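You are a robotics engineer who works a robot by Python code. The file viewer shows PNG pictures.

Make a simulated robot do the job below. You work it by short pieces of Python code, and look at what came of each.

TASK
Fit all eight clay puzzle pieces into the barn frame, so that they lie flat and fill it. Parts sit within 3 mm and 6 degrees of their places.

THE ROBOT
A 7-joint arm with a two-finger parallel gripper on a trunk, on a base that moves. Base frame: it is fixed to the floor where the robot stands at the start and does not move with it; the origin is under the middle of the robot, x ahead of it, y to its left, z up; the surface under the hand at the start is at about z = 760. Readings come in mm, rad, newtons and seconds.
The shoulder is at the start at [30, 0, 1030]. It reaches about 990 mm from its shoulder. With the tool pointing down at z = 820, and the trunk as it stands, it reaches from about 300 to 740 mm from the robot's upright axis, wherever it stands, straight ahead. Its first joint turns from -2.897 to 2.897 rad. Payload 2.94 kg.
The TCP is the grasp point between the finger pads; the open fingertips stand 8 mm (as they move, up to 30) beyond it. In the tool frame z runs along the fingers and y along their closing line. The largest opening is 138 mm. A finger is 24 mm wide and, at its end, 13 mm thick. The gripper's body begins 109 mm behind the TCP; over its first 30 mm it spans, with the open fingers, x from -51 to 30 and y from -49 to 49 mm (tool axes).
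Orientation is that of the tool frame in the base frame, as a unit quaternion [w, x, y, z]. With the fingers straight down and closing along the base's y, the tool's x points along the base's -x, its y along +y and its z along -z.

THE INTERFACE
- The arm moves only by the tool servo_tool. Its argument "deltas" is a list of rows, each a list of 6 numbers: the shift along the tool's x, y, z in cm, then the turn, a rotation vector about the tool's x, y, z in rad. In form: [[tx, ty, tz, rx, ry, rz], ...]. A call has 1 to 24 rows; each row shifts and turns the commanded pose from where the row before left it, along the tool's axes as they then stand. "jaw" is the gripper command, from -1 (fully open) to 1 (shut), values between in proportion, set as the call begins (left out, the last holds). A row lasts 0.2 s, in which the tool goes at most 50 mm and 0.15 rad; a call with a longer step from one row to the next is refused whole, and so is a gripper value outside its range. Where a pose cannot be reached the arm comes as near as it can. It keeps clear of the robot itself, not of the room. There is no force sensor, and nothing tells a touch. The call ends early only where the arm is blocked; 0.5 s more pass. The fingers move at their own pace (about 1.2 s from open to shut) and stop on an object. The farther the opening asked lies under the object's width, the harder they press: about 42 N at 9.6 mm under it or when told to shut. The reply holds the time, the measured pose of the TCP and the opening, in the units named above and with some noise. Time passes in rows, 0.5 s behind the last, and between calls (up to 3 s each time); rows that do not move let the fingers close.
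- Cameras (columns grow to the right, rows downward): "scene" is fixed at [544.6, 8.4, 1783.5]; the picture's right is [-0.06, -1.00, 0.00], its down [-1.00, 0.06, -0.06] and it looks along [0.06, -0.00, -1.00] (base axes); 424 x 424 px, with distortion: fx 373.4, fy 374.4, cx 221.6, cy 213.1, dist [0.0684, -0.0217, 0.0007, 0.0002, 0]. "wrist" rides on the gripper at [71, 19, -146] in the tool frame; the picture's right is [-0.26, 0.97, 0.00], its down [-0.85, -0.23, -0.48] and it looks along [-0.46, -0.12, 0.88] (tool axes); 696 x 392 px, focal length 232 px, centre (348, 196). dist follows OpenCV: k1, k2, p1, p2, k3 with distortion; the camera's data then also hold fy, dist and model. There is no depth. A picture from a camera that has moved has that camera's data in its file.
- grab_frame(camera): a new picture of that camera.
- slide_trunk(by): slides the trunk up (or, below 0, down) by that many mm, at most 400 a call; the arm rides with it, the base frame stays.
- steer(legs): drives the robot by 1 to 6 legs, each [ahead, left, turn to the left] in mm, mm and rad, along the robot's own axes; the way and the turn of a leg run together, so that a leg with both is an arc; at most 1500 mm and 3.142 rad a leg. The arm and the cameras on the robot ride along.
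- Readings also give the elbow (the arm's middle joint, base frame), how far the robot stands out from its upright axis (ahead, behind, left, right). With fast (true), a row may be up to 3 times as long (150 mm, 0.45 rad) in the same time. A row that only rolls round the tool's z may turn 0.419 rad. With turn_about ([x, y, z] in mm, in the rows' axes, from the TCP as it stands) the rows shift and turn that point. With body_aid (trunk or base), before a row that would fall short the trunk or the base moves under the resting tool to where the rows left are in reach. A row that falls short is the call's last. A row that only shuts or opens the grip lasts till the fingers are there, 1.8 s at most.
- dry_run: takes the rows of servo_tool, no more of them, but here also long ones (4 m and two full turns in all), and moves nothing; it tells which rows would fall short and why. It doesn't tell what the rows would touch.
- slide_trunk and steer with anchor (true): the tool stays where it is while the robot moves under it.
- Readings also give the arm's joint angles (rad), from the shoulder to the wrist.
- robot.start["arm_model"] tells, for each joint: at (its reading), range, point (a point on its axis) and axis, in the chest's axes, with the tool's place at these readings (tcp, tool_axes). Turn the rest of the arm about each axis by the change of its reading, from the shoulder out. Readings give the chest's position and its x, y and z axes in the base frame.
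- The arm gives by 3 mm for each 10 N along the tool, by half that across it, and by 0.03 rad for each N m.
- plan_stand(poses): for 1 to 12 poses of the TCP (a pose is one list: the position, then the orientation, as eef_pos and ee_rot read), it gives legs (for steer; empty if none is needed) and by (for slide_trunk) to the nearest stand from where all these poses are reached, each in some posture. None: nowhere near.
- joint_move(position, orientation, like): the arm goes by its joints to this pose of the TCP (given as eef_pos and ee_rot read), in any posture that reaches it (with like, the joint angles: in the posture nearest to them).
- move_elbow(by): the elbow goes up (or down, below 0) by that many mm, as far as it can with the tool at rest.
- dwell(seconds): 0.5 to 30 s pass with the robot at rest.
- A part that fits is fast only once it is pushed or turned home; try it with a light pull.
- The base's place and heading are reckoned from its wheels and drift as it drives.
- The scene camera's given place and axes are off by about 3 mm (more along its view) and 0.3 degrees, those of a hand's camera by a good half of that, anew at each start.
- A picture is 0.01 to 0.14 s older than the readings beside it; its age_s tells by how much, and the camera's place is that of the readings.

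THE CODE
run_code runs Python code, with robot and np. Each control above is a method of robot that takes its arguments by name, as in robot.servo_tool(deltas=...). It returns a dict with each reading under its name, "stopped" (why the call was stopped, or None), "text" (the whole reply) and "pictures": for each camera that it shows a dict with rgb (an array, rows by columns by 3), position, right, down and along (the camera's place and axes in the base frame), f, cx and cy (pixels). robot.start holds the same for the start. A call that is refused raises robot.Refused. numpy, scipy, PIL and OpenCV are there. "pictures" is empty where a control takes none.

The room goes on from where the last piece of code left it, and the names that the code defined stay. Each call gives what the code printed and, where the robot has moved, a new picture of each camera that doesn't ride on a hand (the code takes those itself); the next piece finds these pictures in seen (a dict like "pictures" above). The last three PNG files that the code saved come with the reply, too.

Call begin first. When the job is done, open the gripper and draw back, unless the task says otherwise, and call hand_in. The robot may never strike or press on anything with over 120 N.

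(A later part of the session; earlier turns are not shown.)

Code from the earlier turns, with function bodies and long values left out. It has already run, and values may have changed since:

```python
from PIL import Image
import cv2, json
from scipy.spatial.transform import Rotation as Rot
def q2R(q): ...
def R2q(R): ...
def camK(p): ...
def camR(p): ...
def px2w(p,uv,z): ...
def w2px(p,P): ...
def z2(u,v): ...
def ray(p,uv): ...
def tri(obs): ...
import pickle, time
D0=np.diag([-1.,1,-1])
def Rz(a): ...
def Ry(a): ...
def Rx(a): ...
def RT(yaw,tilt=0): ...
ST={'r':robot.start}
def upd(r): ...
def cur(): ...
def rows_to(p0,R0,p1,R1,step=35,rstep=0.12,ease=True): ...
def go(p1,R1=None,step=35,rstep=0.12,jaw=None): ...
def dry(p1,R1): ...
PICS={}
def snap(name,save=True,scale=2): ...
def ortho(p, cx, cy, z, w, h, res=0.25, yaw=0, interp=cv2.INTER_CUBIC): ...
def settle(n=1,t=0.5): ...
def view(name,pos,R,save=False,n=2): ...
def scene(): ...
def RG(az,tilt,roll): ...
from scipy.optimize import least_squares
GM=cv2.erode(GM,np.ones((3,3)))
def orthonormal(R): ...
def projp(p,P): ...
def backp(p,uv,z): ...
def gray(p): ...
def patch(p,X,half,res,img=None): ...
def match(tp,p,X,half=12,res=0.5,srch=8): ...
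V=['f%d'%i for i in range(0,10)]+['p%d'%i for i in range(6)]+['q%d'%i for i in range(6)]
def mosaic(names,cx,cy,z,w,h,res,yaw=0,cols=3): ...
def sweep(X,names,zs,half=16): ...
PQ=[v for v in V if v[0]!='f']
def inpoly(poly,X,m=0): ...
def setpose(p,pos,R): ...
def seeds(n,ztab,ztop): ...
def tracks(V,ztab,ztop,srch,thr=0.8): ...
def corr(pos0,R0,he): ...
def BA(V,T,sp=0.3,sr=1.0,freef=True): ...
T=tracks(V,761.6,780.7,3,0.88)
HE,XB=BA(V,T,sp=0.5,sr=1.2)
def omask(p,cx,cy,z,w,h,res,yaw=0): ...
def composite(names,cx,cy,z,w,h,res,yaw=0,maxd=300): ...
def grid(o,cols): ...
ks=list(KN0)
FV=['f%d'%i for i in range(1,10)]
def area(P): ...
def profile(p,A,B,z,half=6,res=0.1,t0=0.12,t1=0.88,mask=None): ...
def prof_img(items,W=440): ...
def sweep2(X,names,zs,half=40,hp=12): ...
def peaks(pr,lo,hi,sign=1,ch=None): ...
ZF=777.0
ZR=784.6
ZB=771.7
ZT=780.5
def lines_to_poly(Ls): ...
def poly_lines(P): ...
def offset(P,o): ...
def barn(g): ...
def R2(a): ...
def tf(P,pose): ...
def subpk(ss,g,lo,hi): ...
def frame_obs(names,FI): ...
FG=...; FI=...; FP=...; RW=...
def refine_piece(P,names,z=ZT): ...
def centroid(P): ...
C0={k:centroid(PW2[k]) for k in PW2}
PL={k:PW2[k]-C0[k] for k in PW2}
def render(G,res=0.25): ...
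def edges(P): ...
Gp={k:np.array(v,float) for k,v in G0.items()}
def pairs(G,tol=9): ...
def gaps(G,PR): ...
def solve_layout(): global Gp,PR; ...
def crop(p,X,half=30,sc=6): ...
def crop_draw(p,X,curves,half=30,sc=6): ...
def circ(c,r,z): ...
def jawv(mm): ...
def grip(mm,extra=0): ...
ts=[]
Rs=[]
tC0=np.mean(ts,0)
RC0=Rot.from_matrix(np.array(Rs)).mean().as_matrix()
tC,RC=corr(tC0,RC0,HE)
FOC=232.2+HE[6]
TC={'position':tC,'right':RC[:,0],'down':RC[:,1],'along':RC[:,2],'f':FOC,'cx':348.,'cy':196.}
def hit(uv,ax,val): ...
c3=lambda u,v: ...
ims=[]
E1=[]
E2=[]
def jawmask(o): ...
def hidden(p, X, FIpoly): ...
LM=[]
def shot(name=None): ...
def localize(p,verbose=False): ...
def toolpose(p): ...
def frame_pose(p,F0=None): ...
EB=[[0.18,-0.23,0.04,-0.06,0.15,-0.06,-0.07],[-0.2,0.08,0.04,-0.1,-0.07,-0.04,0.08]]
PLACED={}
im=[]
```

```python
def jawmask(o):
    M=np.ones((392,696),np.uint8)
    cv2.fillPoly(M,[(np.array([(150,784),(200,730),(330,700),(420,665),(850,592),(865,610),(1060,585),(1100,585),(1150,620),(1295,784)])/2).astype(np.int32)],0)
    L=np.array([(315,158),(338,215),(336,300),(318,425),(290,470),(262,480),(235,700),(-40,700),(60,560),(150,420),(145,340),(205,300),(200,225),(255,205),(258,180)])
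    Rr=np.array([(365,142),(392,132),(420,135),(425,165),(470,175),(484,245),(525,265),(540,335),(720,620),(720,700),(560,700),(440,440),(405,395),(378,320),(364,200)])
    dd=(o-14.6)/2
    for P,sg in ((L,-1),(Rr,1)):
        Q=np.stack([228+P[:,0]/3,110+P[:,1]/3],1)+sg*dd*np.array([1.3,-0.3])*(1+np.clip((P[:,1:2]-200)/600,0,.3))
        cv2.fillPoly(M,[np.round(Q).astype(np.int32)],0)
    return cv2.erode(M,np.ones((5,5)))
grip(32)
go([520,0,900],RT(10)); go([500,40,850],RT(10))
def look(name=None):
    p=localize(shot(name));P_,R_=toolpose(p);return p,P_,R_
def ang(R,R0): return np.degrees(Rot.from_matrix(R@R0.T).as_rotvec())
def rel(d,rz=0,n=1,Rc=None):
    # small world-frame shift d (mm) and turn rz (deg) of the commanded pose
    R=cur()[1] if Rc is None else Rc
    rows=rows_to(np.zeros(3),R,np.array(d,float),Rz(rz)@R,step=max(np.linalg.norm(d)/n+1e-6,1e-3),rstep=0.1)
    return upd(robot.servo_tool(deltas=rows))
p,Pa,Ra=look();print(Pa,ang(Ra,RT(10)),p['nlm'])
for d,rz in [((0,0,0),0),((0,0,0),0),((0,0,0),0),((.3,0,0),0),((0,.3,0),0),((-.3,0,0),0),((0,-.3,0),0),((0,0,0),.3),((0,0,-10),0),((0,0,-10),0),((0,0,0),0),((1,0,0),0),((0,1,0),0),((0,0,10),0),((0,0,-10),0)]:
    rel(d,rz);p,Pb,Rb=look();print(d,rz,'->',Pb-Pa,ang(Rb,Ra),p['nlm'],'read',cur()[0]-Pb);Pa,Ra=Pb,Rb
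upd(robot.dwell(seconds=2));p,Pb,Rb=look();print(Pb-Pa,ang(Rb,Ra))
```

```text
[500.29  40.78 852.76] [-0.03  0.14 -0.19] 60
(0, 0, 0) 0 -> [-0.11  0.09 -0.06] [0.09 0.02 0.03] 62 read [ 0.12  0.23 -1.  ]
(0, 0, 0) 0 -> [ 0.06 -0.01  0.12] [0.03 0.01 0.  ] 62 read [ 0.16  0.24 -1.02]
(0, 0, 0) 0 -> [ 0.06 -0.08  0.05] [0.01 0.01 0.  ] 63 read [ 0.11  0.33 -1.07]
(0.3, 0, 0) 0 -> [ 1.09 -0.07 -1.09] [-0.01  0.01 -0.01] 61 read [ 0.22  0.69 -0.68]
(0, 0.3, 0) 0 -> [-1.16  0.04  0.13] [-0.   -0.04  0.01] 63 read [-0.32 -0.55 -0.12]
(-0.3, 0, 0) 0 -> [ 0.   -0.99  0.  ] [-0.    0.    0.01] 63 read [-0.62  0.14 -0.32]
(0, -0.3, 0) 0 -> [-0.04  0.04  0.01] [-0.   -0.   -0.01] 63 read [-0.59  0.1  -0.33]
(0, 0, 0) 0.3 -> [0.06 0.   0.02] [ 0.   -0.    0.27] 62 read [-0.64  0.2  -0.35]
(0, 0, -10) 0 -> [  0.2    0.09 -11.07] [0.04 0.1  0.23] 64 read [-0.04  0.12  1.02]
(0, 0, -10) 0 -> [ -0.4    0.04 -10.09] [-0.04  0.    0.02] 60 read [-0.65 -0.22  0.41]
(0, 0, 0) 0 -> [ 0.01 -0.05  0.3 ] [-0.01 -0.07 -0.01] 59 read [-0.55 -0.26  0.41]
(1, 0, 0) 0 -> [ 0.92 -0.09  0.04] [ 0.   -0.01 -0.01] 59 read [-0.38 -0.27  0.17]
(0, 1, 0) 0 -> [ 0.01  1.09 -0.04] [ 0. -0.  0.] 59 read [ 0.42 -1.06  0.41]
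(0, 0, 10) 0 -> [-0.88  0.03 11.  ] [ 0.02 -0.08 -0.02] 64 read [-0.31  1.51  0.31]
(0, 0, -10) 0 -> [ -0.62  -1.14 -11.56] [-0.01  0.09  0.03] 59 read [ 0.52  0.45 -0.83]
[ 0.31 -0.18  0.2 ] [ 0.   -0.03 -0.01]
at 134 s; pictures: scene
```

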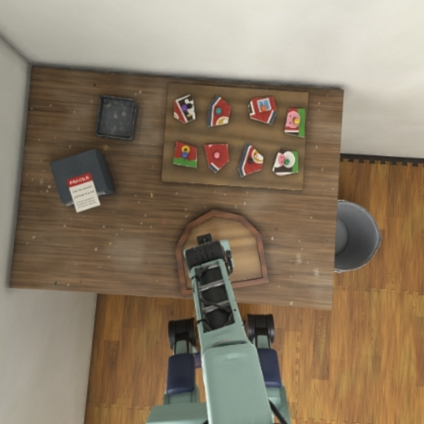

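```python
rel((0,0,15))
LOG=[]
def st():
    upd(robot.dwell(seconds=1.0));p,P_,R_=look();a,Ra=corr(p['pos0'],p['R0'],HE)
    return dict(P=P_,R=R_,e=cur()[0]-P_,ec=a-p['position'],ch=np.array(ST['r']['chest position']),j=ST['r']['joint angles'],xy=ST['r']['robot x, y, heading'])
a=st()
for d in [(1,0,0),(0,1,0),(-1,0,0),(0,-1,0),(0,0,-1),(0,0,1),(.5,0,0),(.5,0,0),(0,.5,0),(0,.5,0),(0,0,-3),(0,0,3),(0.1,0,0),(0.1,0,0),(0.1,0,0),(0.1,0,0)]:
    rel(d);b=st();LOG.append((d,a,b));print(d,'P',b['P'],'err',b['P']-a['P']-d,'e',a['e'],'ec',a['ec'],'ch',a['ch'],ang(b['R'],a['R']));a=b
print('joint_move')
for tgt in [(500,40,850),(500.3,40,850),(500.6,40,850),(500.6,40.3,850),(500.6,40.6,850),(500.6,40.6,845),(500,40,850)]:
    t0=ST['r']['time_s']
    try: r=upd(robot.joint_move(position=list(tgt),orientation=R2q(RT(10)),like=ST['r']['joint angles']))
    except robot.Refused as ex: print('refused',ex);continue
    t1=r['time_s'];b=st();print(tgt,b['P']-tgt,ang(b['R'],RT(10)),round(t1-t0,1),b['j'])
```

```text
(1, 0, 0) P [500.41  39.63 846.5 ] err [ 0.5  -0.13  0.08] e [ 0.29  0.64 -0.22] ec [0.34 0.52 0.72] ch [  68.9   29.  1100.9] [0.01 0.   0.  ]
(0, 1, 0) P [501.44  40.53 846.5 ] err [ 1.03 -0.1  -0.01] e [0.19 0.07 0.9 ] ec [ 0.04 -0.93 -1.06] ch [  68.9   29.  1100.9] [ 0.   -0.01  0.  ]
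(-1, 0, 0) P [500.5   41.64 846.5 ] err [0.06 1.11 0.  ] e [ 0.46 -0.23 -0.4 ] ec [-0.37  0.28  0.45] ch [  68.9   29.  1100.9] [-0.01  0.   -0.  ]
(0, -1, 0) P [500.42  40.64 846.5 ] err [-0.09  0.    0.  ] e [ 0.2  -1.14 -0.3 ] ec [ 0.36 -0.75 -0.65] ch [  68.9   29.  1100.9] [-0.   -0.01 -0.  ]
(0, 0, -1) P [499.42  40.71 845.02] err [-1.    0.07 -0.48] e [-0.22  0.66  1.5 ] ec [-0.14 -0.96 -0.74] ch [  68.9   29.  1100.9] [ 0.   -0.01 -0.  ]
(0, 0, 1) P [499.37  40.68 846.47] err [-0.05 -0.02  0.45] e [ 0.08 -0.41  0.98] ec [ 0.59 -0.12 -0.55] ch [  68.9   29.  1100.9] [-0.    0.01  0.  ]
(0.5, 0, 0) P [500.92  40.61 846.53] err [ 1.05 -0.08  0.06] e [ 0.73 -0.58 -0.57] ec [-0.59 -0.9   0.79] ch [  68.9   29.  1100.9] [-0.  0. -0.]
(0.5, 0, 0) P [500.91  40.61 846.52] err [-0.51  0.   -0.01] e [-0.22 -0.61  0.07] ec [ 0.85  0.27 -0.17] ch [  68.9   29.  1100.9] [-0.    0.01 -0.  ]
(0, 0.5, 0) P [500.96  41.57 845.52] err [ 0.05  0.46 -1.  ] e [-0.21 -0.61  0.08] ec [ 0.84  0.26 -0.17] ch [  68.9   29.  1100.9] [ 0.   -0.01  0.  ]
(0, 0.5, 0) P [499.98  42.66 846.49] err [-0.97  0.59  0.97] e [0.64 0.03 0.08] ec [-0.19 -0.08  0.93] ch [  68.9   29.  1100.9] [-0.01  0.   -0.  ]
(0, 0, -3) P [500.45  42.75 842.6 ] err [ 0.47  0.08 -0.89] e [ 0.32 -0.66  0.11] ec [-0.31  1.61 -0.14] ch [  68.9   29.  1100.9] [0.01 0.   0.01]
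(0, 0, 3) P [501.2   42.46 845.73] err [ 0.74 -0.29  0.12] e [0.35 0.45 0.3 ] ec [-0.19 -0.15  0.55] ch [  68.9   29.  1100.9] [-0.01  0.   -0.  ]
(0.1, 0, 0) P [501.18  42.44 846.71] err [-0.12 -0.02  0.98] e [0.8  0.74 0.07] ec [-0.54  0.12 -0.88] ch [  68.9   29.  1100.9] [0.01 0.   0.  ]
(0.1, 0, 0) P [501.17  42.39 846.72] err [-0.1  -0.04  0.01] e [-0.58 -0.44 -0.01] ec [ 0.47 -0.15  0.54] ch [  68.9   29.  1100.9] [ 0.   -0.01 -0.  ]
(0.1, 0, 0) P [501.18  42.41 846.72] err [-0.09  0.02  0.  ] e [-0.57 -0.39 -0.02] ec [ 0.49 -0.09  0.54] ch [  68.9   29.  1100.9] [-0.01 -0.   -0.  ]
(0.1, 0, 0) P [501.18  42.39 846.72] err [-0.1  -0.02 -0.  ] e [-0.58 -0.41 -0.02] ec [ 0.49 -0.12  0.54] ch [  68.9   29.  1100.9] [0.   0.01 0.  ]
joint_move
(500, 40, 850) [ 0.15 -0.35  0.47] [ 0.09  0.12 -0.16] 0.6 [0.194, 0.487, 0.255, 2.131, -0.223, 0.552, 0.052]
(500.3, 40, 850) [-0.14 -0.36  0.49] [ 0.09  0.12 -0.16] 0.4 [0.194, 0.485, 0.255, 2.131, -0.223, 0.552, 0.052]
(500.6, 40, 850) [-0.43 -0.35  0.5 ] [ 0.09  0.12 -0.16] 0.4 [0.194, 0.485, 0.255, 2.131, -0.223, 0.552, 0.052]
(500.6, 40.3, 850) [-0.42 -0.66  0.48] [ 0.09  0.13 -0.17] 0.4 [0.194, 0.485, 0.255, 2.131, -0.223, 0.552, 0.052]
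(500.6, 40.6, 850) [-0.34  0.03  0.5 ] [ 0.09  0.13 -0.16] 0.7 [0.192, 0.487, 0.255, 2.131, -0.223, 0.553, 0.054]
(500.6, 40.6, 845) [-0.39  0.08  0.29] [ 0.08  0.14 -0.17] 0.7 [0.187, 0.497, 0.248, 2.131, -0.229, 0.539, 0.059]
(500, 40, 850) [ 0.14 -0.58 -0.18] [ 0.08  0.12 -0.17] 0.7 [0.194, 0.487, 0.253, 2.131, -0.223, 0.55, 0.051]
at 170 s; pictures: scene
```

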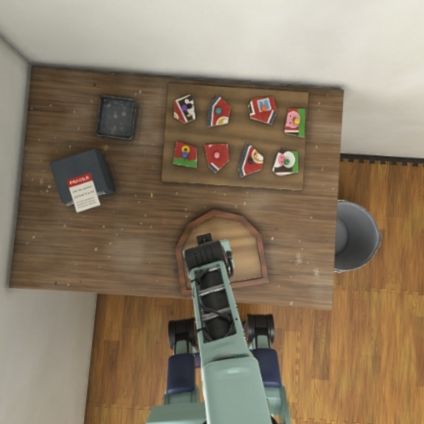

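```python
rel((0,0,20));a=st();print(a['P'])
for by in (-5,-5,-3,-2,-1,-1,-0.5,-8,10,10,5,-10,-5):
    t0=ST['r']['time_s']
    try: r=upd(robot.slide_trunk(by=by))
    except robot.Refused as ex: print('refused',ex);continue
    t1=r['time_s'];b=st();print(by,b['P']-a['P'],ang(b['R'],a['R']),round(t1-t0,1),r['trunk travel left (down, up)'],b['ch']);a=b
print(a['P'])
for d in [(0,0,-5),(0,0,5)]*5+[(2.3,0,0),(-2.3,0,0),(0,2.3,0),(0,-2.3,0)]*2:
    rel(d,n=2);b=st();LOG.append((d,a,b));print(d,'P',b['P'],'err',b['P']-a['P']-d,'e',a['e'],'ec',a['ec'],ang(b['R'],a['R']));a=b
```

```text
[499.5   40.58 871.56]
-5 [ 0.13  0.01 -5.04] [ 0.01  0.02 -0.  ] 0.6 [-316.0, 138.0] [  68.5   28.  1096.1]
-5 [ 0.03 -0.02 -5.24] [-0.   -0.02  0.  ] 0.7 [-311.0, 143.0] [  67.5   28.  1094.6]
-3 [ 0.04 -0.05 -2.97] [0.01 0.01 0.  ] 0.6 [-308.0, 146.0] [  67.9   28.7 1088.8]
-2 [-0.01  0.05 -2.02] [-0. -0. -0.] 0.5 [-306.0, 148.0] [  68.1   28.4 1085.2]
-1 [-0.03 -0.02 -0.99] [ 0.  0. -0.] 0.6 [-305.0, 149.0] [  68.1   28.4 1085.2]
-1 [-0.04  0.1  -1.01] [-0.01 -0.02 -0.  ] 0.6 [-304.0, 150.0] [  68.1   28.4 1085.2]
-0.5 [-0.11 -0.05 -0.33] [0. 0. 0.] 0.8 [-304.0, 150.0] [  67.3   28.9 1082.2]
-8 [ 0.09  0.02 -7.98] [-0.01  0.01 -0.01] 0.6 [-296.0, 158.0] [  67.3   27.6 1077.1]
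10 [-0.22  0.01  9.74] [ 0.01 -0.01  0.  ] 0.8 [-306.0, 148.0] [  67.8   28.3 1085.3]
10 [-0.07  0.1  10.24] [0.01 0.   0.  ] 0.7 [-316.0, 138.0] [  67.7   28.  1095.3]
5 [-0.05  0.05  4.99] [-0.01 -0.   -0.  ] 0.8 [-321.0, 133.0] [  68.5   29.2 1099.9]
-10 [ 0.03  0.04 -9.98] [-0. -0.  0.] 0.8 [-311.0, 143.0] [  67.7   29.3 1091. ]
-5 [ 0.04 -0.02 -5.04] [-0.    0.01 -0.  ] 0.7 [-306.0, 148.0] [  67.9   28.3 1085.4]
[499.32  40.79 855.93]
(0, 0, -5) P [499.46  40.37 850.83] err [ 0.14 -0.42 -0.09] e [ 1.08  0.31 -0.03] ec [ 0.27 -0.16  0.96] [-0.01 -0.01 -0.  ]
(0, 0, 5) P [500.35  40.4  855.88] err [0.89 0.03 0.04] e [0.44 0.93 0.07] ec [-1.36  0.24  1.36] [0.01 0.03 0.01]
(0, 0, -5) P [499.96  40.4  850.67] err [-0.39 -0.   -0.2 ] e [ 0.25 -1.4  -0.48] ec [0.07 0.24 0.28] [-0.01 -0.01 -0.01]
(0, 0, 5) P [499.67  40.55 855.55] err [-0.29  0.14 -0.12] e [-0.46 -0.2   0.93] ec [ 0.79 -0.49 -0.09] [-0.   -0.03 -0.  ]
(0, 0, -5) P [499.91  40.58 851.01] err [0.24 0.03 0.45] e [ 0.33  0.35 -0.05] ec [-1.44  0.07  0.16] [ 0.    0.03 -0.  ]
(0, 0, 5) P [500.17  40.67 856.93] err [0.26 0.1  0.92] e [-1.21 -0.88  0.49] ec [-0.06  1.54 -0.63] [-0.   -0.03  0.  ]
(0, 0, -5) P [499.4   40.73 851.18] err [-0.77  0.06 -0.75] e [ 0.03 -0.17 -0.93] ec [-0.75 -0.66  0.88] [-0.    0.01 -0.  ]
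(0, 0, 5) P [500.12  40.79 856.08] err [ 0.72  0.06 -0.09] e [-0.4   0.07  0.52] ec [-1.52  0.17 -0.09] [0.01 0.01 0.01]
(0, 0, -5) P [500.29  40.74 850.97] err [ 0.17 -0.05 -0.12] e [ 0.58 -0.69  0.02] ec [ 0.14  1.04 -0.3 ] [-0.   -0.01 -0.  ]
(0, 0, 5) P [499.43  40.14 856.11] err [-0.86 -0.6   0.14] e [ 0.51  1.26 -0.77] ec [ 0.69 -0.12  0.12] [-0.   -0.01  0.  ]
(2.3, 0, 0) P [502.4   39.92 856.08] err [ 0.68 -0.22 -0.03] e [-0.53  0.26  0.99] ec [-0.14  0.07  0.99] [0.01 0.02 0.  ]
(-2.3, 0, 0) P [500.38  40.03 855.08] err [ 0.27  0.11 -1.  ] e [ 0.6   0.18 -0.18] ec [-1.17  0.51  0.79] [-0.   -0.04  0.  ]
(0, 2.3, 0) P [499.5   42.58 855.08] err [-0.88  0.25 -0.  ] e [-0.08  0.77 -0.48] ec [-1.24  1.3   0.64] [-0.    0.02 -0.  ]
(0, -2.3, 0) P [499.44  41.08 855.06] err [-0.06  0.8  -0.02] e [ 0.5   0.32 -0.08] ec [-0.42 -0.97 -0.29] [0.01 0.   0.  ]
(2.3, 0, 0) P [501.37  39.95 855.05] err [-0.37 -1.14 -0.01] e [ 0.96 -1.58 -1.96] ec [ 0.24  0.55 -0.27] [0.   0.01 0.  ]
(-2.3, 0, 0) P [500.35  40.03 856.04] err [1.29 0.08 0.99] e [ 0.73 -0.15  0.05] ec [ 0.47 -0.1  -0.08] [-0.01 -0.01 -0.  ]
(0, 2.3, 0) P [500.4   42.05 856.  ] err [ 0.05 -0.28 -0.05] e [-0.35 -0.43  0.06] ec [-0.09 -1.3   0.54] [-0. -0.  0.]
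(0, -2.3, 0) P [500.39  41.07 856.02] err [-0.01  1.31  0.02] e [ 0.7   1.05 -0.1 ] ec [-0.34 -0.02  0.59] [ 0.    0.01 -0.  ]
at 224 s; pictures: scene
```

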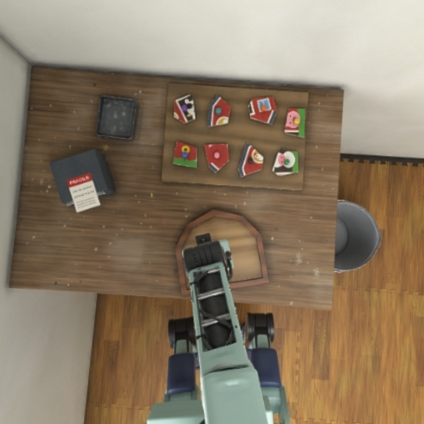

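```python
upd(robot.slide_trunk(by=15))
TR=0.4;TN=260
tg=(np.arange(TN)-TN/2+.5)*TR;TX,TY=np.meshgrid(tg,tg,indexing='ij');TP=np.stack([TX,TY,0*TX],-1)
def sdist(P): return np.max([TX*n[0]+TY*n[1]-c for n,c in poly_lines(P)],0)
SD={k:sdist(PL[k]) for k in ks}
def sample(p,W):
    m=projp(p,W).astype(np.float32)
    if 'rf' not in p: p['rf']=p['rgb'].astype(np.float32)
    return cv2.remap(p['rf'],m[...,0],m[...,1],cv2.INTER_CUBIC),cv2.remap(p.get('mask',GM),m[...,0],m[...,1],cv2.INTER_NEAREST)>0
def knobfree(p,R,t,others=()):
    c=R.T@(p['position']-t);ok=np.ones(TX.shape,bool)
    for o in [np.zeros(2)]+[(R.T@(np.array([q[0],q[1],t[2]])-t))[:2] for q in others]:
        for h in (0,4,8,12,17):
            s=c[2]/(c[2]-h);q=c[:2]+(o-c[:2])*s
            ok&=np.hypot(TX-q[0],TY-q[1])>8.3*s
    return ok
def mblur(a,m,s):
    m=m.astype(np.float32);w=cv2.GaussianBlur(m,(0,0),s)
    return cv2.GaussianBlur(a*m[...,None],(0,0),s)/(w[...,None]+1e-6)
REF={k:[(PICS[n],np.eye(3),np.r_[C0[k],ZT]) for n in PQ] for k in ks}
TEX={}
def build_tex(k):
    acc=0;ws=0
    for p,R,t in REF[k]:
        d=np.linalg.norm(p['position']-t)
        if d>285: continue
        im,ok=sample(p,TP@R.T+t);ok&=knobfree(p,R,t)
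        c=(t-p['position'])@camR(p);w=(200/c[2])**4*((p['position'][2]-t[2])/d)**4
        wm=cv2.GaussianBlur(cv2.erode(ok.astype(np.float32),np.ones((5,5))),(0,0),1.0)*ok*w
        acc=acc+np.log(np.clip(im,0,255)+25)*wm[...,None];ws=ws+wm
    TEX[k]=((acc/(ws[...,None]+1e-9)).astype(np.float32),ws>0.02)
for k in ks: build_tex(k)
def align(p,k,R,t,dof=(0,1,5),margin=0.3,prior=None,its=12,others=(),extra=None):
    # refines the pose of the top face of piece k; dof: 0-2 shift, 3-5 turn (world axes)
    tex,tok=TEX[k];R=R.copy();t=np.array(t,float);dof=list(dof);tot=np.zeros(6)
    for it in range(its):
        sg=2.5 if it<3 else 0.8
        def F(R,t):
            im,ok=sample(p,TP@R.T+t);return np.log(np.clip(im,0,255)+25),ok
        I,ok=F(R,t);m=ok&tok&(SD[k]<margin)&knobfree(p,R,t,others)
        if extra is not None: m&=extra
        if m.sum()<300: return R,t,None
        hp=lambda a:(lambda b:b-mblur(b,m,8))(cv2.GaussianBlur(a,(0,0),sg))[m]
        Th=hp(tex);Ih=hp(I);J=[]
        for d in dof:
            e=np.zeros(6);e[d]=0.25 if d<3 else 0.006
            J.append((hp(F(Rot.from_rotvec(e[3:]).as_matrix()@R,t+e[:3])[0])-hp(F(Rot.from_rotvec(-e[3:]).as_matrix()@R,t-e[:3])[0])).ravel()/(2*e[d]))
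        J=np.array(J).T;g=(Ih*Th).sum()/(Th*Th).sum();r=(Ih-g*Th).ravel()
        w=1/(1+(r/0.06)**2);H=(J*w[:,None]).T@J/(0.03**2*150);b=(J*w[:,None]).T@r/(0.03**2*150)
        if prior is not None:
            pr=1/np.array(prior,float)[dof]**2;H=H+np.diag(pr);b=b+pr*tot[dof]
        dx=np.zeros(6);dx[dof]=-np.linalg.solve(H,b);tot+=dx
        R=Rot.from_rotvec(dx[3:]).as_matrix()@R;t=t+dx[:3]
        if it>3 and np.abs(dx[:3]).max()<0.01 and np.abs(dx[3:]).max()<2e-4: break
    ncc=(Ih*Th).sum()/np.sqrt((Ih*Ih).sum()*(Th*Th).sum())
    sd=np.sqrt(np.diag(np.linalg.inv(H)))*np.array([1,1,1,57.3,57.3,57.3])[dof]
    return R,t,dict(ncc=round(float(ncc),3),frac=round(float(m.sum()/(SD[k]<margin).sum()),2),sd=sd)
def yawof(R): return np.degrees(np.arctan2(R[1,0]-R[0,1],R[0,0]+R[1,1]))
for k in ('blue','pink','teal'):
    for n in PQ:
        p=PICS[n];t=np.r_[C0[k],ZT]
        if np.linalg.norm(p['position']-t)>270: continue
        R,t2,inf=align(p,k,Rz(1),t+[.7,-.7,0])
        if inf: print(k,n,t2-t,round(yawof(R),2),inf)
Image.fromarray(grid([cv2.resize((np.clip(np.exp(TEX[k][0])-25,0,255)*TEX[k][1][...,None]).astype(np.uint8)[::-1,::-1],None,fx=1.3,fy=1.3) for k in ks],4)).save('c1.png')
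```

```text
blue p1 [-0.04  0.04  0.  ] 0.08 {'ncc': 0.883, 'frac': 0.84, 'sd': array([0.02, 0.03, 0.07])}
blue p2 [-0.01  0.07  0.  ] -0.09 {'ncc': 0.871, 'frac': 0.9, 'sd': array([0.03, 0.02, 0.07])}
blue p3 [-0.   -0.01  0.  ] 0.07 {'ncc': 0.882, 'frac': 0.9, 'sd': array([0.02, 0.02, 0.07])}
blue q3 [ 0.13 -0.11  0.  ] 0.11 {'ncc': 0.864, 'frac': 0.89, 'sd': array([0.03, 0.03, 0.08])}
blue q4 [ 0.15 -0.06  0.  ] 0.07 {'ncc': 0.876, 'frac': 0.9, 'sd': array([0.03, 0.03, 0.08])}
pink p0 [ 0.02 -0.02  0.  ] 0.04 {'ncc': 0.886, 'frac': 0.88, 'sd': array([0.02, 0.02, 0.05])}
pink p1 [-0.01  0.02  0.  ] 0.05 {'ncc': 0.902, 'frac': 0.91, 'sd': array([0.02, 0.02, 0.05])}
pink p2 [0.06 0.06 0.  ] 0.03 {'ncc': 0.896, 'frac': 0.9, 'sd': array([0.02, 0.02, 0.05])}
pink p3 [-0.08  0.03  0.  ] -0.0 {'ncc': 0.908, 'frac': 0.92, 'sd': array([0.02, 0.02, 0.04])}
pink p4 [ 0.03 -0.04  0.  ] -0.01 {'ncc': 0.881, 'frac': 0.9, 'sd': array([0.03, 0.03, 0.06])}
pink q2 [ 0.09 -0.06  0.  ] 0.04 {'ncc': 0.901, 'frac': 0.9, 'sd': array([0.03, 0.02, 0.06])}
pink q3 [-0.18 -0.11  0.  ] 0.19 {'ncc': 0.957, 'frac': 0.12, 'sd': array([0.12, 0.07, 0.16])}
pink q4 [ 0.06 -0.04  0.  ] 0.02 {'ncc': 0.919, 'frac': 0.89, 'sd': array([0.03, 0.02, 0.05])}
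teal q2 [0.07 0.01 0.  ] -0.05 {'ncc': 0.957, 'frac': 0.92, 'sd': array([0.02, 0.02, 0.03])}
teal q3 [ 0.   -0.02  0.  ] -0.04 {'ncc': 0.96, 'frac': 0.91, 'sd': array([0.02, 0.01, 0.03])}
teal q4 [-0.13  0.04  0.  ] 0.05 {'ncc': 0.932, 'frac': 0.47, 'sd': array([0.03, 0.02, 0.05])}
at 225 s; pictures: scene, c1.png
```

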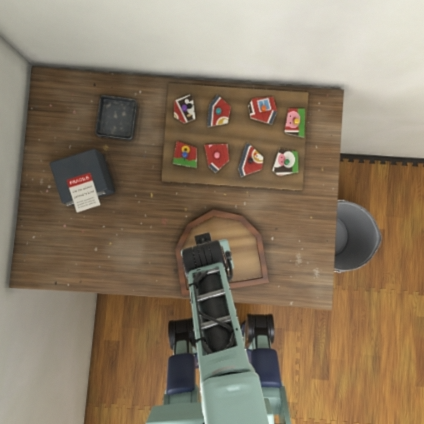

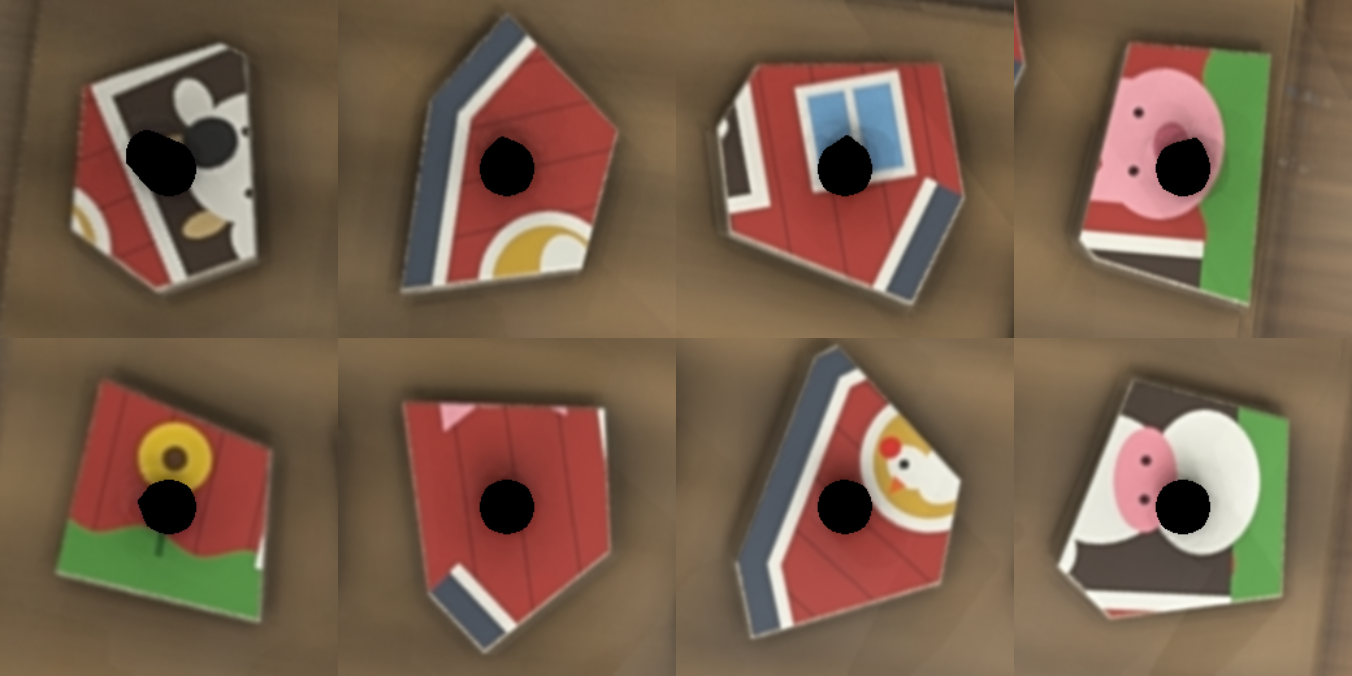

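```python
def align(p,k,R,t,dof=(0,1,5),margin=0.0,prior=None,its=14,others=(),extra=None,coarse=2.5):
    tex,tok=TEX[k];R=R.copy();t=np.array(t,float);dof=list(dof);tot=np.zeros(6)
    def F(R,t):
        im,ok=sample(p,TP@R.T+t);return np.log(np.clip(im,0,255)+25),ok
    for it in range(its):
        sg=coarse if it<4 else 0.8
        I,ok=F(R,t);v=ok&tok&knobfree(p,R,t,others)
        if extra is not None: v&=extra
        m=v&(SD[k]<margin)
        if m.sum()<300: return R,t,None
        hp=lambda a:(lambda b:b-mblur(b,m,8))(mblur(a,v,sg))[m]
        Th=hp(tex);Ih=hp(I);J=[]
        for d in dof:
            e=np.zeros(6);e[d]=0.25 if d<3 else 0.006
            J.append((hp(F(Rot.from_rotvec(e[3:]).as_matrix()@R,t+e[:3])[0])-hp(F(Rot.from_rotvec(-e[3:]).as_matrix()@R,t-e[:3])[0])).ravel()/(2*e[d]))
        J=np.array(J).T;g=(Ih*Th).sum()/(Th*Th).sum();r=(Ih-g*Th).ravel()
        w=1/(1+(r/(0.2 if it<4 else 0.06))**2);H=(J*w[:,None]).T@J/(0.03**2*150);b=(J*w[:,None]).T@r/(0.03**2*150)
        if prior is not None:
            pr=1/np.array(prior,float)[dof]**2;H=H+np.diag(pr);b=b+pr*tot[dof]
        dx=np.zeros(6);dx[dof]=-np.linalg.solve(H,b);tot+=dx
        R=Rot.from_rotvec(dx[3:]).as_matrix()@R;t=t+dx[:3]
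        if it>4 and np.abs(dx[:3]).max()<0.01 and np.abs(dx[3:]).max()<2e-4: break
    ncc=(Ih*Th).sum()/np.sqrt((Ih*Ih).sum()*(Th*Th).sum())
    sd=np.sqrt(np.diag(np.linalg.inv(H)))*np.array([1,1,1,57.3,57.3,57.3])[dof]
    return R,t,dict(ncc=round(float(ncc),3),frac=round(float(m.sum()/(SD[k]<margin).sum()),2),sd=sd)
POSE={k:(np.eye(3),np.r_[C0[k],ZT]) for k in ks}
TH=ZT-ZB;GZ=32.5
def move_v(P_,R_,Pt,Rt,step=20):
    # move from the camera-measured pose (P_,R_) to (Pt,Rt)
    return upd(robot.servo_tool(deltas=rows_to(P_,R_,Pt,Rt,step,0.1)))
def rest(t=0.7): upd(robot.dwell(seconds=t))
def overlay(p,items,X,half=60,sc=5,name='o.png'):
    im=crop(p,X,half,sc).copy();u,v=projp(p,X)
    for c,col in items:
        q=(projp(p,c)-[u-half,v-half])*sc
        cv2.polylines(im,[np.round(q*16).astype(np.int32)],True,col,1,cv2.LINE_AA,4)
    if name: Image.fromarray(im).save(name)
    return im
def outline(k,R,t): return np.c_[PL[k],np.zeros(len(PL[k]))]@R.T+t
def hover_pick(k,Rg,off,up=30,tries=6):
    # off: TCP minus centre of the top face at the grasp
    R,t=POSE[k];go(t+off+[0,0,up],Rg,jaw=jawv(32))
    for i in range(tries):
        rest();p,P_,R_=look()
        R,t,inf=align(p,k,*POSE[k]);POSE[k]=(R,t)
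        e=P_-(t+off+[0,0,up]);et=Rg.T@np.r_[e[:2],0];ea=ang(R_,Rg)
        print('pick',k,'piece',t,round(yawof(R),2),inf,'lm',p['nlm'],'err',e,ea)
        if abs(et[1])<0.4 and abs(et[0])<0.9 and np.abs(ea[:2]).max()<0.25: break
        if i<tries-1: move_v(P_,R_,t+off+[0,0,up],Rg)
    return p,P_,R_
go([560,60,880],RT(5));go([750,90,880],RT(0))
p,P_,R_=hover_pick('blue',RT(0),np.array([0,0,GZ]))
overlay(p,[(outline('blue',*POSE['blue']),(0,255,255))],POSE['blue'][1],70,5)
```

```text
pick blue piece [767.78  93.52 780.5 ] -0.03 {'ncc': 0.949, 'frac': 0.61, 'sd': array([0.03, 0.03, 0.09])} lm 15 err [-1.29 -1.56  0.97] [-0.11 -0.02  0.08]
pick blue piece [767.8   93.52 780.5 ] -0.08 {'ncc': 0.946, 'frac': 0.62, 'sd': array([0.03, 0.03, 0.08])} lm 15 err [-0.21  0.4  -0.05] [-0.12 -0.01  0.09]
at 231 s; pictures: scene, o.png
```

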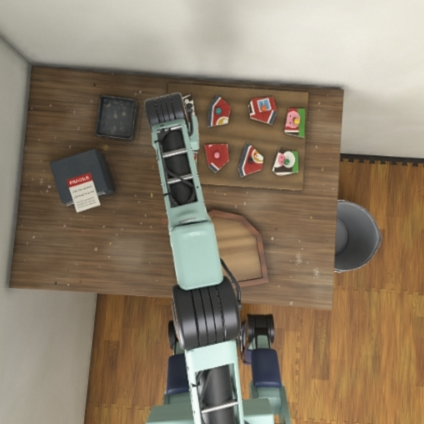

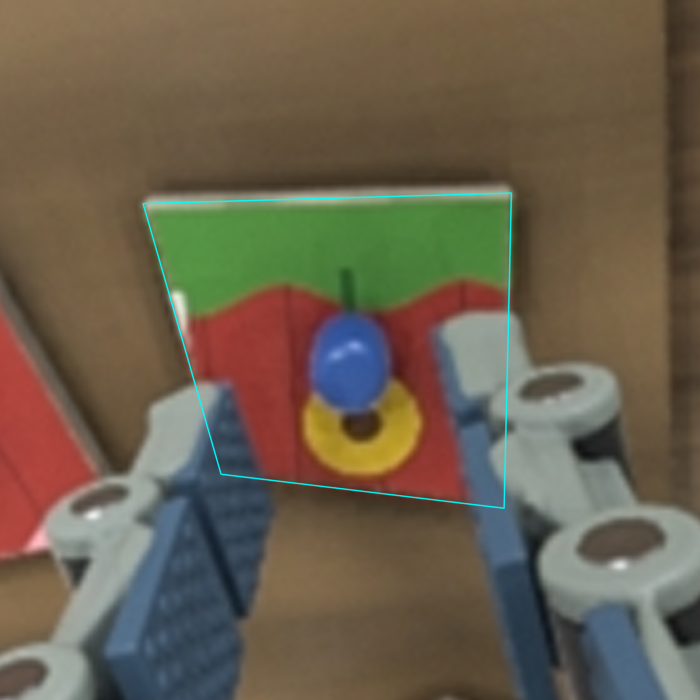

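```python
def trunk(by): return upd(robot.slide_trunk(by=float(by)))
HOLD={}
def inhand(p,R,t):
    P_,R_=toolpose(p);return R_.T@R,R_.T@(t-P_)
def fromhand(p,h):
    P_,R_=toolpose(p);return R_@h[0],P_+R_@h[1]
def grasp(k,P_,off,w=8.5):
    zt=POSE[k][1][2]+off[2]
    trunk(zt-P_[2]);rest(0.5);p0,P1,R1=look()
    Ra,ta,ia=align(p0,k,*POSE[k]);print('down',P1-ta-off,ta,round(yawof(Ra),2),ia)
    print('opening',grip(w,2));rest(0.5);p1,P2,R2_=look()
    Rb,tb,ib=align(p1,k,Ra,ta);print('shut',P2-P1,ang(R2_,R1),'piece',tb-ta,round(yawof(Rb),2),ib)
    POSE[k]=(Rb,tb);HOLD.clear();HOLD.update(k=k,h=inhand(p1,Rb,tb),p=p1)
    return p0,p1
p0,p1=grasp('blue',P_,np.array([0,0,GZ]))
Image.fromarray(np.hstack([overlay(q,[(outline('blue',*POSE['blue']),(0,255,255))],POSE['blue'][1],65,5,None) for q in (p0,p1)])).save('o.png')
print(HOLD['h'])
```

```text
down [ 0.11  0.79 -0.11] [767.81  93.45 780.5 ] -0.08 {'ncc': 0.899, 'frac': 0.49, 'sd': array([0.03, 0.03, 0.09])}
opening 14.0
shut [-0.01 -0.01 -0.1 ] [0.02 0.02 0.  ] piece [0.06 0.77 0.  ] -0.29 {'ncc': 0.894, 'frac': 0.36, 'sd': array([0.04, 0.05, 0.11])}
(array([[-1.,  0., -0.],
       [ 0.,  1., -0.],
       [ 0., -0., -1.]]), array([ 0.08,  0.02, 32.28]))
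at 234 s; pictures: scene, o.png
```

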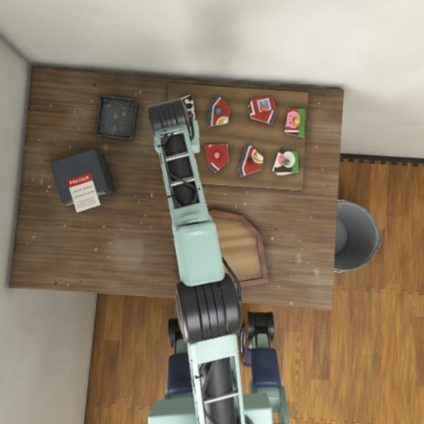

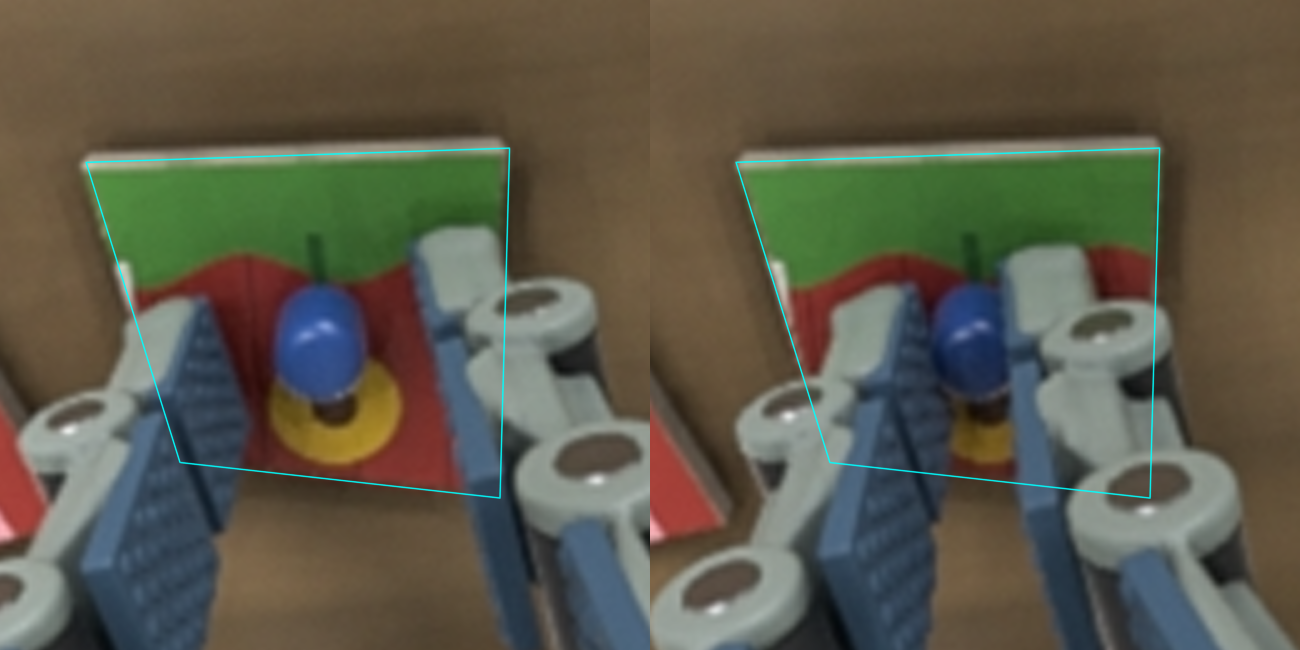

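```python
def held(p,full=False,update=False):
    k=HOLD['k'];R,t=fromhand(p,HOLD['h'])
    if full: R2_,t2,inf=align(p,k,R,t,dof=range(6),prior=[2,2,1,.03,.03,.05],margin=-0.3)
    else: R2_,t2,inf=align(p,k,R,t,margin=-0.3)
    if update: HOLD['h']=inhand(p,R2_,t2)
    return R2_,t2,t2-t,ang(R2_,R),inf
print(held(p1)[2:]);print(held(p1,True)[2:])
trunk(30);rest();p,P_,R_=look();print(P_,ST['r']['opening']);print(held(p)[2:]);print(held(p,True)[2:])
def goal(k,g=None,F=None):
    g=Gp[k] if g is None else g;F=FP if F is None else F
    return Rz(F[2]+g[2]),np.r_[tf(g[:2],F),ZF+TH]
def tool_for(R,t):
    Rt=R@HOLD['h'][0].T;return t-Rt@HOLD['h'][1],Rt
Pt,Rt=tool_for(*goal('blue'));print(Pt,yawof(Rt@D0))
go(np.r_[P_[:2],875],R_,step=20);go(np.r_[Pt[:2],875],Rt,step=25,rstep=0.08);go(Pt+[0,0,30],Rt,step=15)
rest();p,P_,R_=look();print(p['nlm'],P_-Pt,ang(R_,Rt),frame_pose(p),FP);print(held(p)[2:]);print(held(p,True)[2:])
def ring(P,z): return np.c_[P,np.full(len(P),z)]
im=overlay(p,[(outline('blue',*held(p)[:2]),(0,255,255)),(ring(offset(FI,15),ZR),(255,255,0)),(ring(FI,ZF),(255,255,0))],held(p)[1],110,4)
```

```text
(array([-0.  , -0.01,  0.  ]), array([-0.  ,  0.  ,  0.07]), {'ncc': 0.923, 'frac': 0.36, 'sd': array([0.04, 0.05, 0.11])})
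(array([-0.15,  0.1 ,  0.39]), array([ 0.01,  0.75, -0.05]), {'ncc': 0.924, 'frac': 0.36, 'sd': array([0.14, 0.1 , 0.43, 0.79, 0.43, 0.24])})
[767.81  93.53 842.79] 14.0
(array([ 0.05, -0.05,  0.  ]), array([-0.  , -0.  ,  0.11]), {'ncc': 0.889, 'frac': 0.36, 'sd': array([0.04, 0.05, 0.11])})
(array([ 0.01, -0.02, -0.01]), array([-0.22,  1.53, -0.24]), {'ncc': 0.901, 'frac': 0.36, 'sd': array([0.15, 0.11, 0.45, 0.8 , 0.39, 0.24])})
[442.18  81.59 818.08] 18.429953590223807
37 [-0.86  0.69 30.83] [0.46 0.22 0.2 ] (array([420.11,   8.55,   5.44]), 14, 0.19723453735192287) [419.99   8.82   5.27]
(array([ 0.06, -0.02,  0.  ]), array([0.  , 0.  , 0.02]), {'ncc': 0.895, 'frac': 0.36, 'sd': array([0.04, 0.05, 0.11])})
(array([ 0.31, -0.1 , -0.77]), array([-0.75,  0.73, -0.3 ]), {'ncc': 0.907, 'frac': 0.36, 'sd': array([0.16, 0.06, 0.42, 0.81, 0.4 , 0.25])})
at 241 s; pictures: scene, o.png
```

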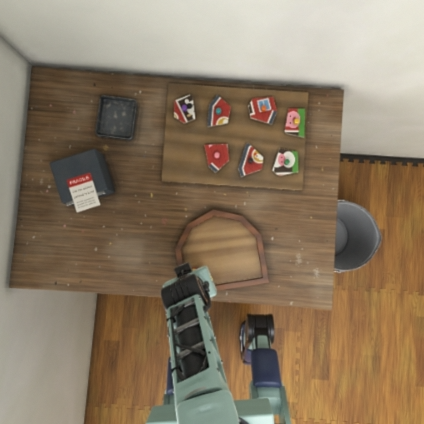

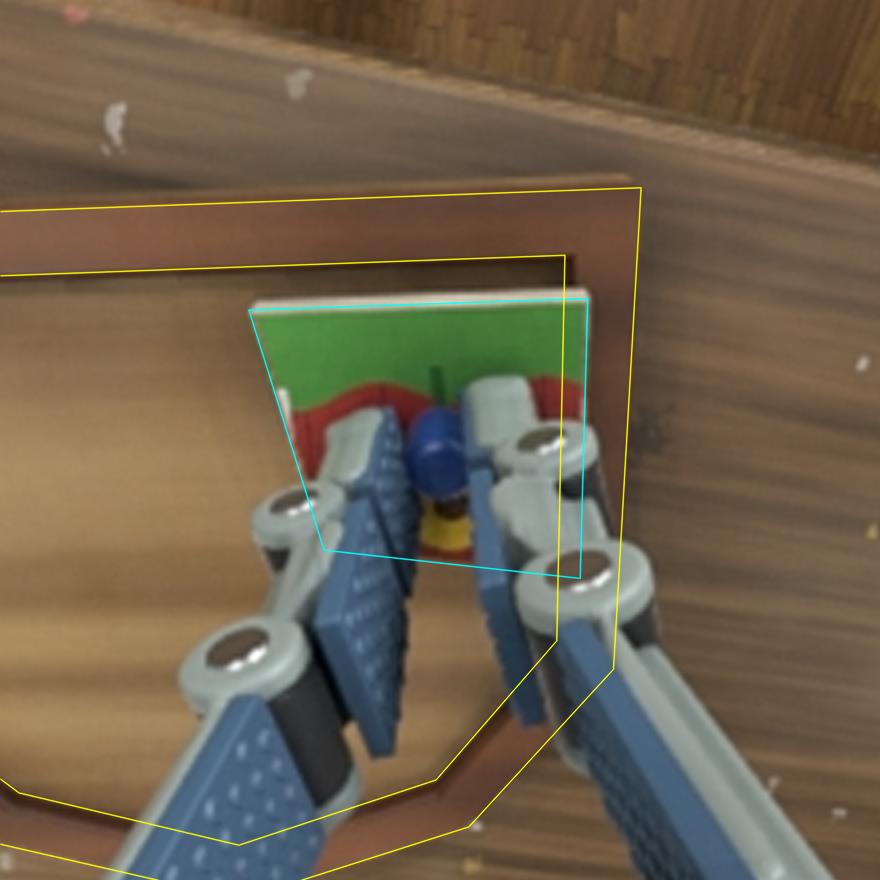

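```python
from scipy.optimize import linprog
def to_frame(R,t,F=None):
    F=FP if F is None else F
    return np.r_[(t[:2]-F[:2])@R2(F[2]),(yawof(R)-F[2]+180)%360-180]
def lp(fixed,k=None,own=0.55):
    # best smallest gap for the pieces not yet fixed; piece k needs only `own` to fixed things
    G={m:np.array(fixed[m] if m in fixed else Gp[m],float) for m in ks};fr=[m for m in ks if m not in fixed]
    if not fr: return 9,G
    g0=gaps(G,PR).ravel();J=[]
    for m in fr:
        for d in range(3):
            H={a:b.copy() for a,b in G.items()};H[m][d]+=.05;J.append((gaps(H,PR).ravel()-g0)/.05)
    J=np.array(J).T;A=[];b=[];n=J.shape[1]
    fx=lambda a:a=='F' or a in fixed
    for r,(a,i,m,j) in enumerate(np.repeat(np.array(PR,object),2,0)):
        if fx(a) and fx(m): continue
        short=m!='F' and np.linalg.norm(np.subtract(*edges(PL[a])[i]))<12
        sl=0.4 if short else 0
        if k is not None and ((a==k and fx(m)) or (m==k and fx(a))): A.append(np.r_[-J[r],0,np.zeros(n)]);b.append(g0[r]-own+sl)
        else: A.append(np.r_[-J[r],1,np.zeros(n)]);b.append(g0[r]+sl)
    for i in range(n):
        for sg in (1,-1):
            e=np.zeros(2*n+1);e[i]=sg;e[n+1+i]=-1;A.append(e);b.append(0)
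    s=linprog(np.r_[np.zeros(n),-1,np.tile([.004,.004,.02],n//3)],A_ub=A,b_ub=b,bounds=[(-4,4)]*n+[(-3,3)]+[(0,9)]*n)
    if s.x is None: return None,G
    for i,m in enumerate(fr): G[m]=G[m]+s.x[3*i:3*i+3]
    return s.x[n],G
def own_gaps(k,g,placed=None):
    placed=PLACED if placed is None else placed
    W=tf(PL[k],g);out={}
    for j,(n,c) in enumerate(poly_lines(barn(FG))):
        d=(c-W@n).min()
        if d<4: out['F%d'%j]=round(float(d),2)
    for m,h in placed.items():
        if m==k: continue
        U=tf(PL[m],h)
        d=max(max((U@n-c).min() for n,c in poly_lines(W)),max((W@n-c).min() for n,c in poly_lines(U)))
        if d<4: out[m]=round(float(d),2)
    return out
def hug(k,dirn,own=0.55):
    # pose of k pushed along dirn (frame axes) till its gaps to the fixed things are `own`, at its nominal turn
    from scipy.optimize import minimize
    g=Gp[k]
    def cons(x):
        G={m:np.array(PLACED.get(m,Gp[m]),float) for m in ks};G[k]=x
        sel=[p for p in PR if (p[0]==k and (p[2]=='F' or p[2] in PLACED)) or (p[2]==k and p[0] in PLACED)]
        sl=np.array([0.4 if p[2]!='F' and np.linalg.norm(np.subtract(*edges(PL[p[0]])[p[1]]))<12 else 0 for p in sel])
        return (gaps(G,sel)+sl[:,None]).ravel()-own
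    s=minimize(lambda x:-(x[:2]-g[:2])@dirn+0.1*((x[:2]-g[:2])**2).sum()+(x[2]-g[2])**2,g,constraints={'type':'ineq','fun':cons},method='SLSQP')
    return s.x
HOV=11.8
def knobs_world(skip=None): return [tf(h[:2],FP) for m,h in PLACED.items() if m!=skip]
def state():
    p,P_,R_=look();R,t,d,a,inf=held(p)
    if np.linalg.norm(d)>0.35 or abs(a[2])>0.5: print('  in-hand change',d,a,inf)
    return p,P_,R_,R,t
def fine(gt,minown=0.35,tol=0.4,atol=0.3,tries=14,minrest=None):
    k=HOLD['k'];Rg,tg_=goal(k,gt);tg_=tg_+[0,0,HOV];last=None;rng=np.random.default_rng()
    for i in range(tries):
        rest();p,P_,R_,R,t=state();g=to_frame(R,t);og=own_gaps(k,g);e=t-tg_;ea=ang(R,Rg)
        rs=lp({**PLACED,k:g})[0] if np.abs(e[:2]).max()<1.5 else -9
        print(i,'err',e,ea,og,'rest',round(rs,2),p['nlm'])
        if min(og.values(),default=9)>=minown and np.linalg.norm(e[:2])<tol and abs(ea[2])<atol and np.abs(ea[:2]).max()<0.35 and -1.3<e[2]<2.5 and (minrest is None or rs>=minrest): return True,t
        if i==tries-1: break
        Rt=Rg@R.T@R_;Pt=tg_-Rg@R.T@(t-P_)
        if last is not None and np.linalg.norm(t-last)<1.3 and np.linalg.norm(e[:2])<1.0 and i%2==0:
            # step aside in the air and come back, for a fresh landing
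            a=rng.uniform(0,6.28);via=Pt+[2.5*np.cos(a),2.5*np.sin(a),4]
            move_v(P_,R_,via,Rt);rest(.5);p,P_,R_=look()
        move_v(P_,R_,Pt,Rt);last=t
    return False,t
print(lp({})[0],lp({},'blue')[0],lp({},'blue')[1]['blue'],Gp['blue'])
gt=hug('blue',np.array([-1,1.]),0.6);print(gt,own_gaps('blue',gt),lp({'blue':gt})[0])
ok,t=fine(gt);print(ok)
```

```text
0.4968884061309702 0.49688840613097135 [28.75 70.42 13.28] [28.75 70.42 13.28]
[28.72 70.61 13.3 ] {'F0': 0.6, 'F6': 0.6} 0.4968884061309712
0 err [-0.9   0.75 19.04] [0.46 0.22 0.21] {'F0': -0.12, 'F6': -0.35} rest 0.5 37
1 err [-0.94  0.48  0.18] [-0.09 -0.24  0.19] {'F0': -0.18, 'F6': -0.08} rest 0.5 35
2 err [-0.27 -0.52  0.07] [-0.06  0.28 -0.28] {'F0': 0.11, 'F6': 1.17} rest 0.5 35
3 err [ 0.15 -0.41 -0.3 ] [-0.06  0.27 -0.26] {'F0': 0.55, 'F6': 1.11} rest 0.5 36
4 err [-0.52  0.63 -0.44] [-0.08 -0.21  0.23] {'F0': 0.23, 'F6': -0.21} rest 0.5 35
5 err [0.5  0.04 0.73] [ 0.21  0.03 -0.13] {'F0': 1.03, 'F6': 0.68} rest 0.49 35
6 err [ 0.49 -0.16 -0.47] [-0.3   0.04  0.38] {'F0': 1.09, 'F6': 0.58} rest 0.49 35
7 err [ 0.98  0.93 -0.88] [ 0.22  0.03 -0.13] {'F0': 1.59, 'F6': -0.16} rest 0.44 35
8 err [-0.05 -0.18 -0.07] [-0.3   0.05 -0.12] {'F0': 0.46, 'F6': 0.84} rest 0.5 35
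True
at 255 s; pictures: scene
```

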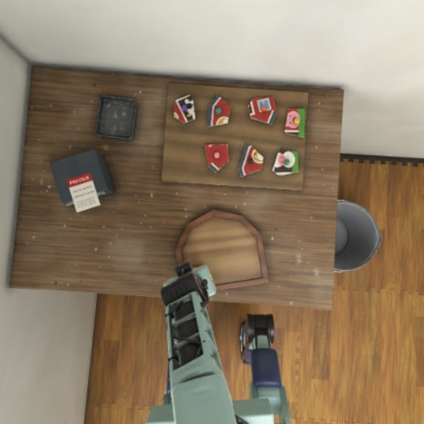

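```python
def lower(t,zend=None,steps=(6.5,3.0,0.0)):
    k=HOLD['k'];zend=ZF+TH if zend is None else zend;t0=t.copy()
    for s_ in steps:
        by=zend+s_-t[2];tprev=t
        trunk(by);rest(.5);p,P_,R_=look();R,t,d,a,inf=held(p)
        print('by',round(by,2),'z above seat',round(t[2]-zend,2),'drift',(t-t0)[:2],'inhand',d[:2],round(a[2],2),inf['ncc'],own_gaps(k,to_frame(R,t)) if zend>ZF+TH-1 else '')
        if np.linalg.norm(d)>0.5 or t[2]-tprev[2]-by>0.8:
            print('possible contact');return False,p,R,t
    return True,p,R,t
ok,p,R,t=lower(t)
im=overlay(p,[(outline('blue',R,t),(0,255,255)),(ring(offset(FI,15),ZR),(255,255,0)),(ring(offset(FI,1.5),ZR),(255,255,0))],t,75,6)
```

```text
by -5.23 z above seat 6.51 drift [0.16 0.23] inhand [0.01 0.01] 0.09 0.923 {'F0': 0.64, 'F6': 0.63}
by -3.51 z above seat 3.36 drift [0.1  0.17] inhand [-0.03  0.02] 0.12 0.932 {'F0': 0.6, 'F6': 0.67}
by -3.36 z above seat 0.67 drift [0.02 0.2 ] inhand [-0.08  0.06] 0.16 0.941 {'F0': 0.54, 'F6': 0.6}
at 259 s; pictures: scene, o.png
```

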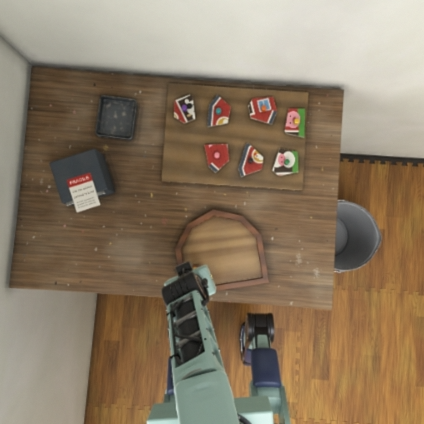

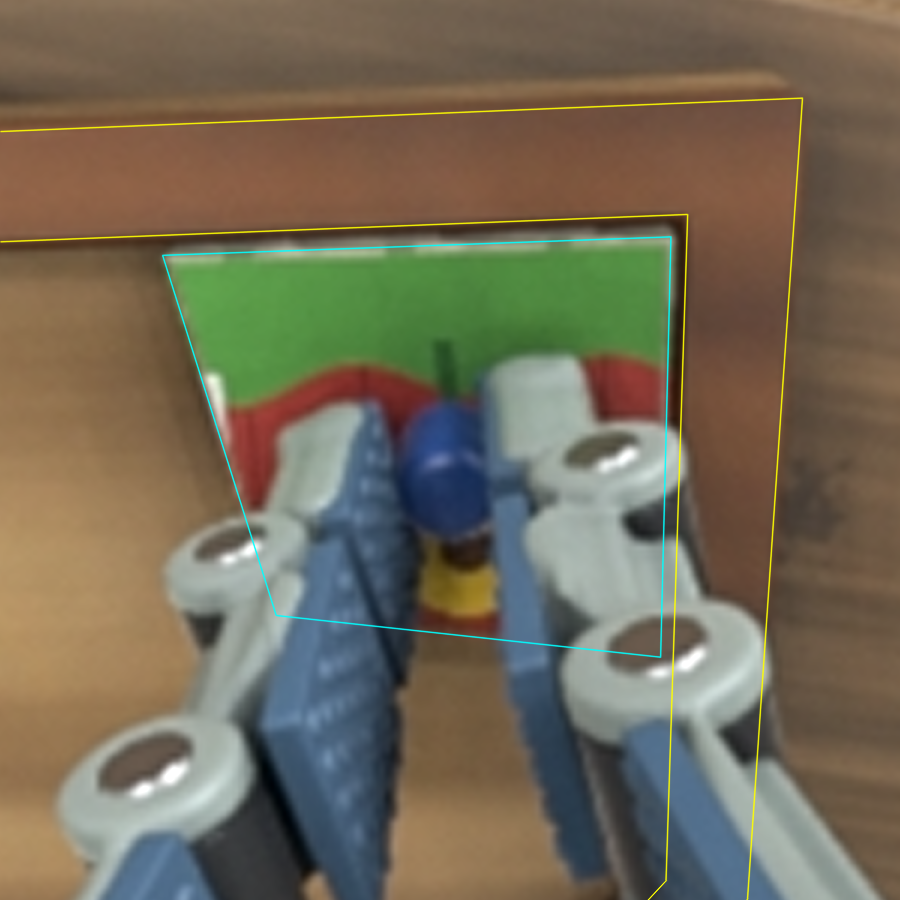

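```python
trunk(-1);rest(.5);p,P_,R_=look();R,t,d,a,inf=held(p);print(t[2]-ZF-TH,d,a)
def release(R,t,z=None,up=35):
    k=HOLD['k'];z=ZF+TH if z is None else z
    print('opening',grip(32,2));rest(.5);p,P_,R_=look()
    R1,t1,inf=align(p,k,Rz(yawof(R)),np.r_[t[:2],z]);print('released',t1-t,round(yawof(R1)-yawof(R),2),inf)
    HOLD.clear();trunk(up);rest(.5);p,P_,R_=look()
    R2_,t2,inf=align(p,k,R1,t1);print('lifted',t2-t1,round(yawof(R2_)-yawof(R1),2),inf)
    POSE[k]=(R2_,t2);return p
p=release(R,t)
PLACED['blue']=to_frame(*POSE['blue']);print(PLACED,own_gaps('blue',PLACED['blue']),ST['r']['trunk travel left (down, up)'])
print(align(p,'blue',*POSE['blue'],dof=range(6))[1:],frame_pose(p))
im=overlay(p,[(outline('blue',*POSE['blue']),(0,255,255)),(ring(offset(FI,15),ZR),(255,255,0))],POSE['blue'][1],75,6)
```

```text
0.6047778454401396 [-0.09  0.07  0.  ] [0.   0.   0.14]
opening 31.9
released [ 0.26 -0.07 -0.6 ] 0.03 {'ncc': 0.929, 'frac': 0.48, 'sd': array([0.03, 0.03, 0.09])}
lifted [-0.03 -0.09  0.  ] -0.03 {'ncc': 0.957, 'frac': 0.64, 'sd': array([0.03, 0.03, 0.09])}
{'blue': array([28.9 , 70.52, 13.24])} {'F0': 0.74, 'F6': 0.72} [-343.0, 111.0]
(array([442.06,  81.72, 786.43]), {'ncc': 0.959, 'frac': 0.64, 'sd': array([0.1 , 0.04, 0.29, 0.56, 0.34, 0.13])}) (array([420.1 ,   8.28,   5.87]), 11, 0.4803509422624703)
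at 263 s; pictures: scene, o.png
```

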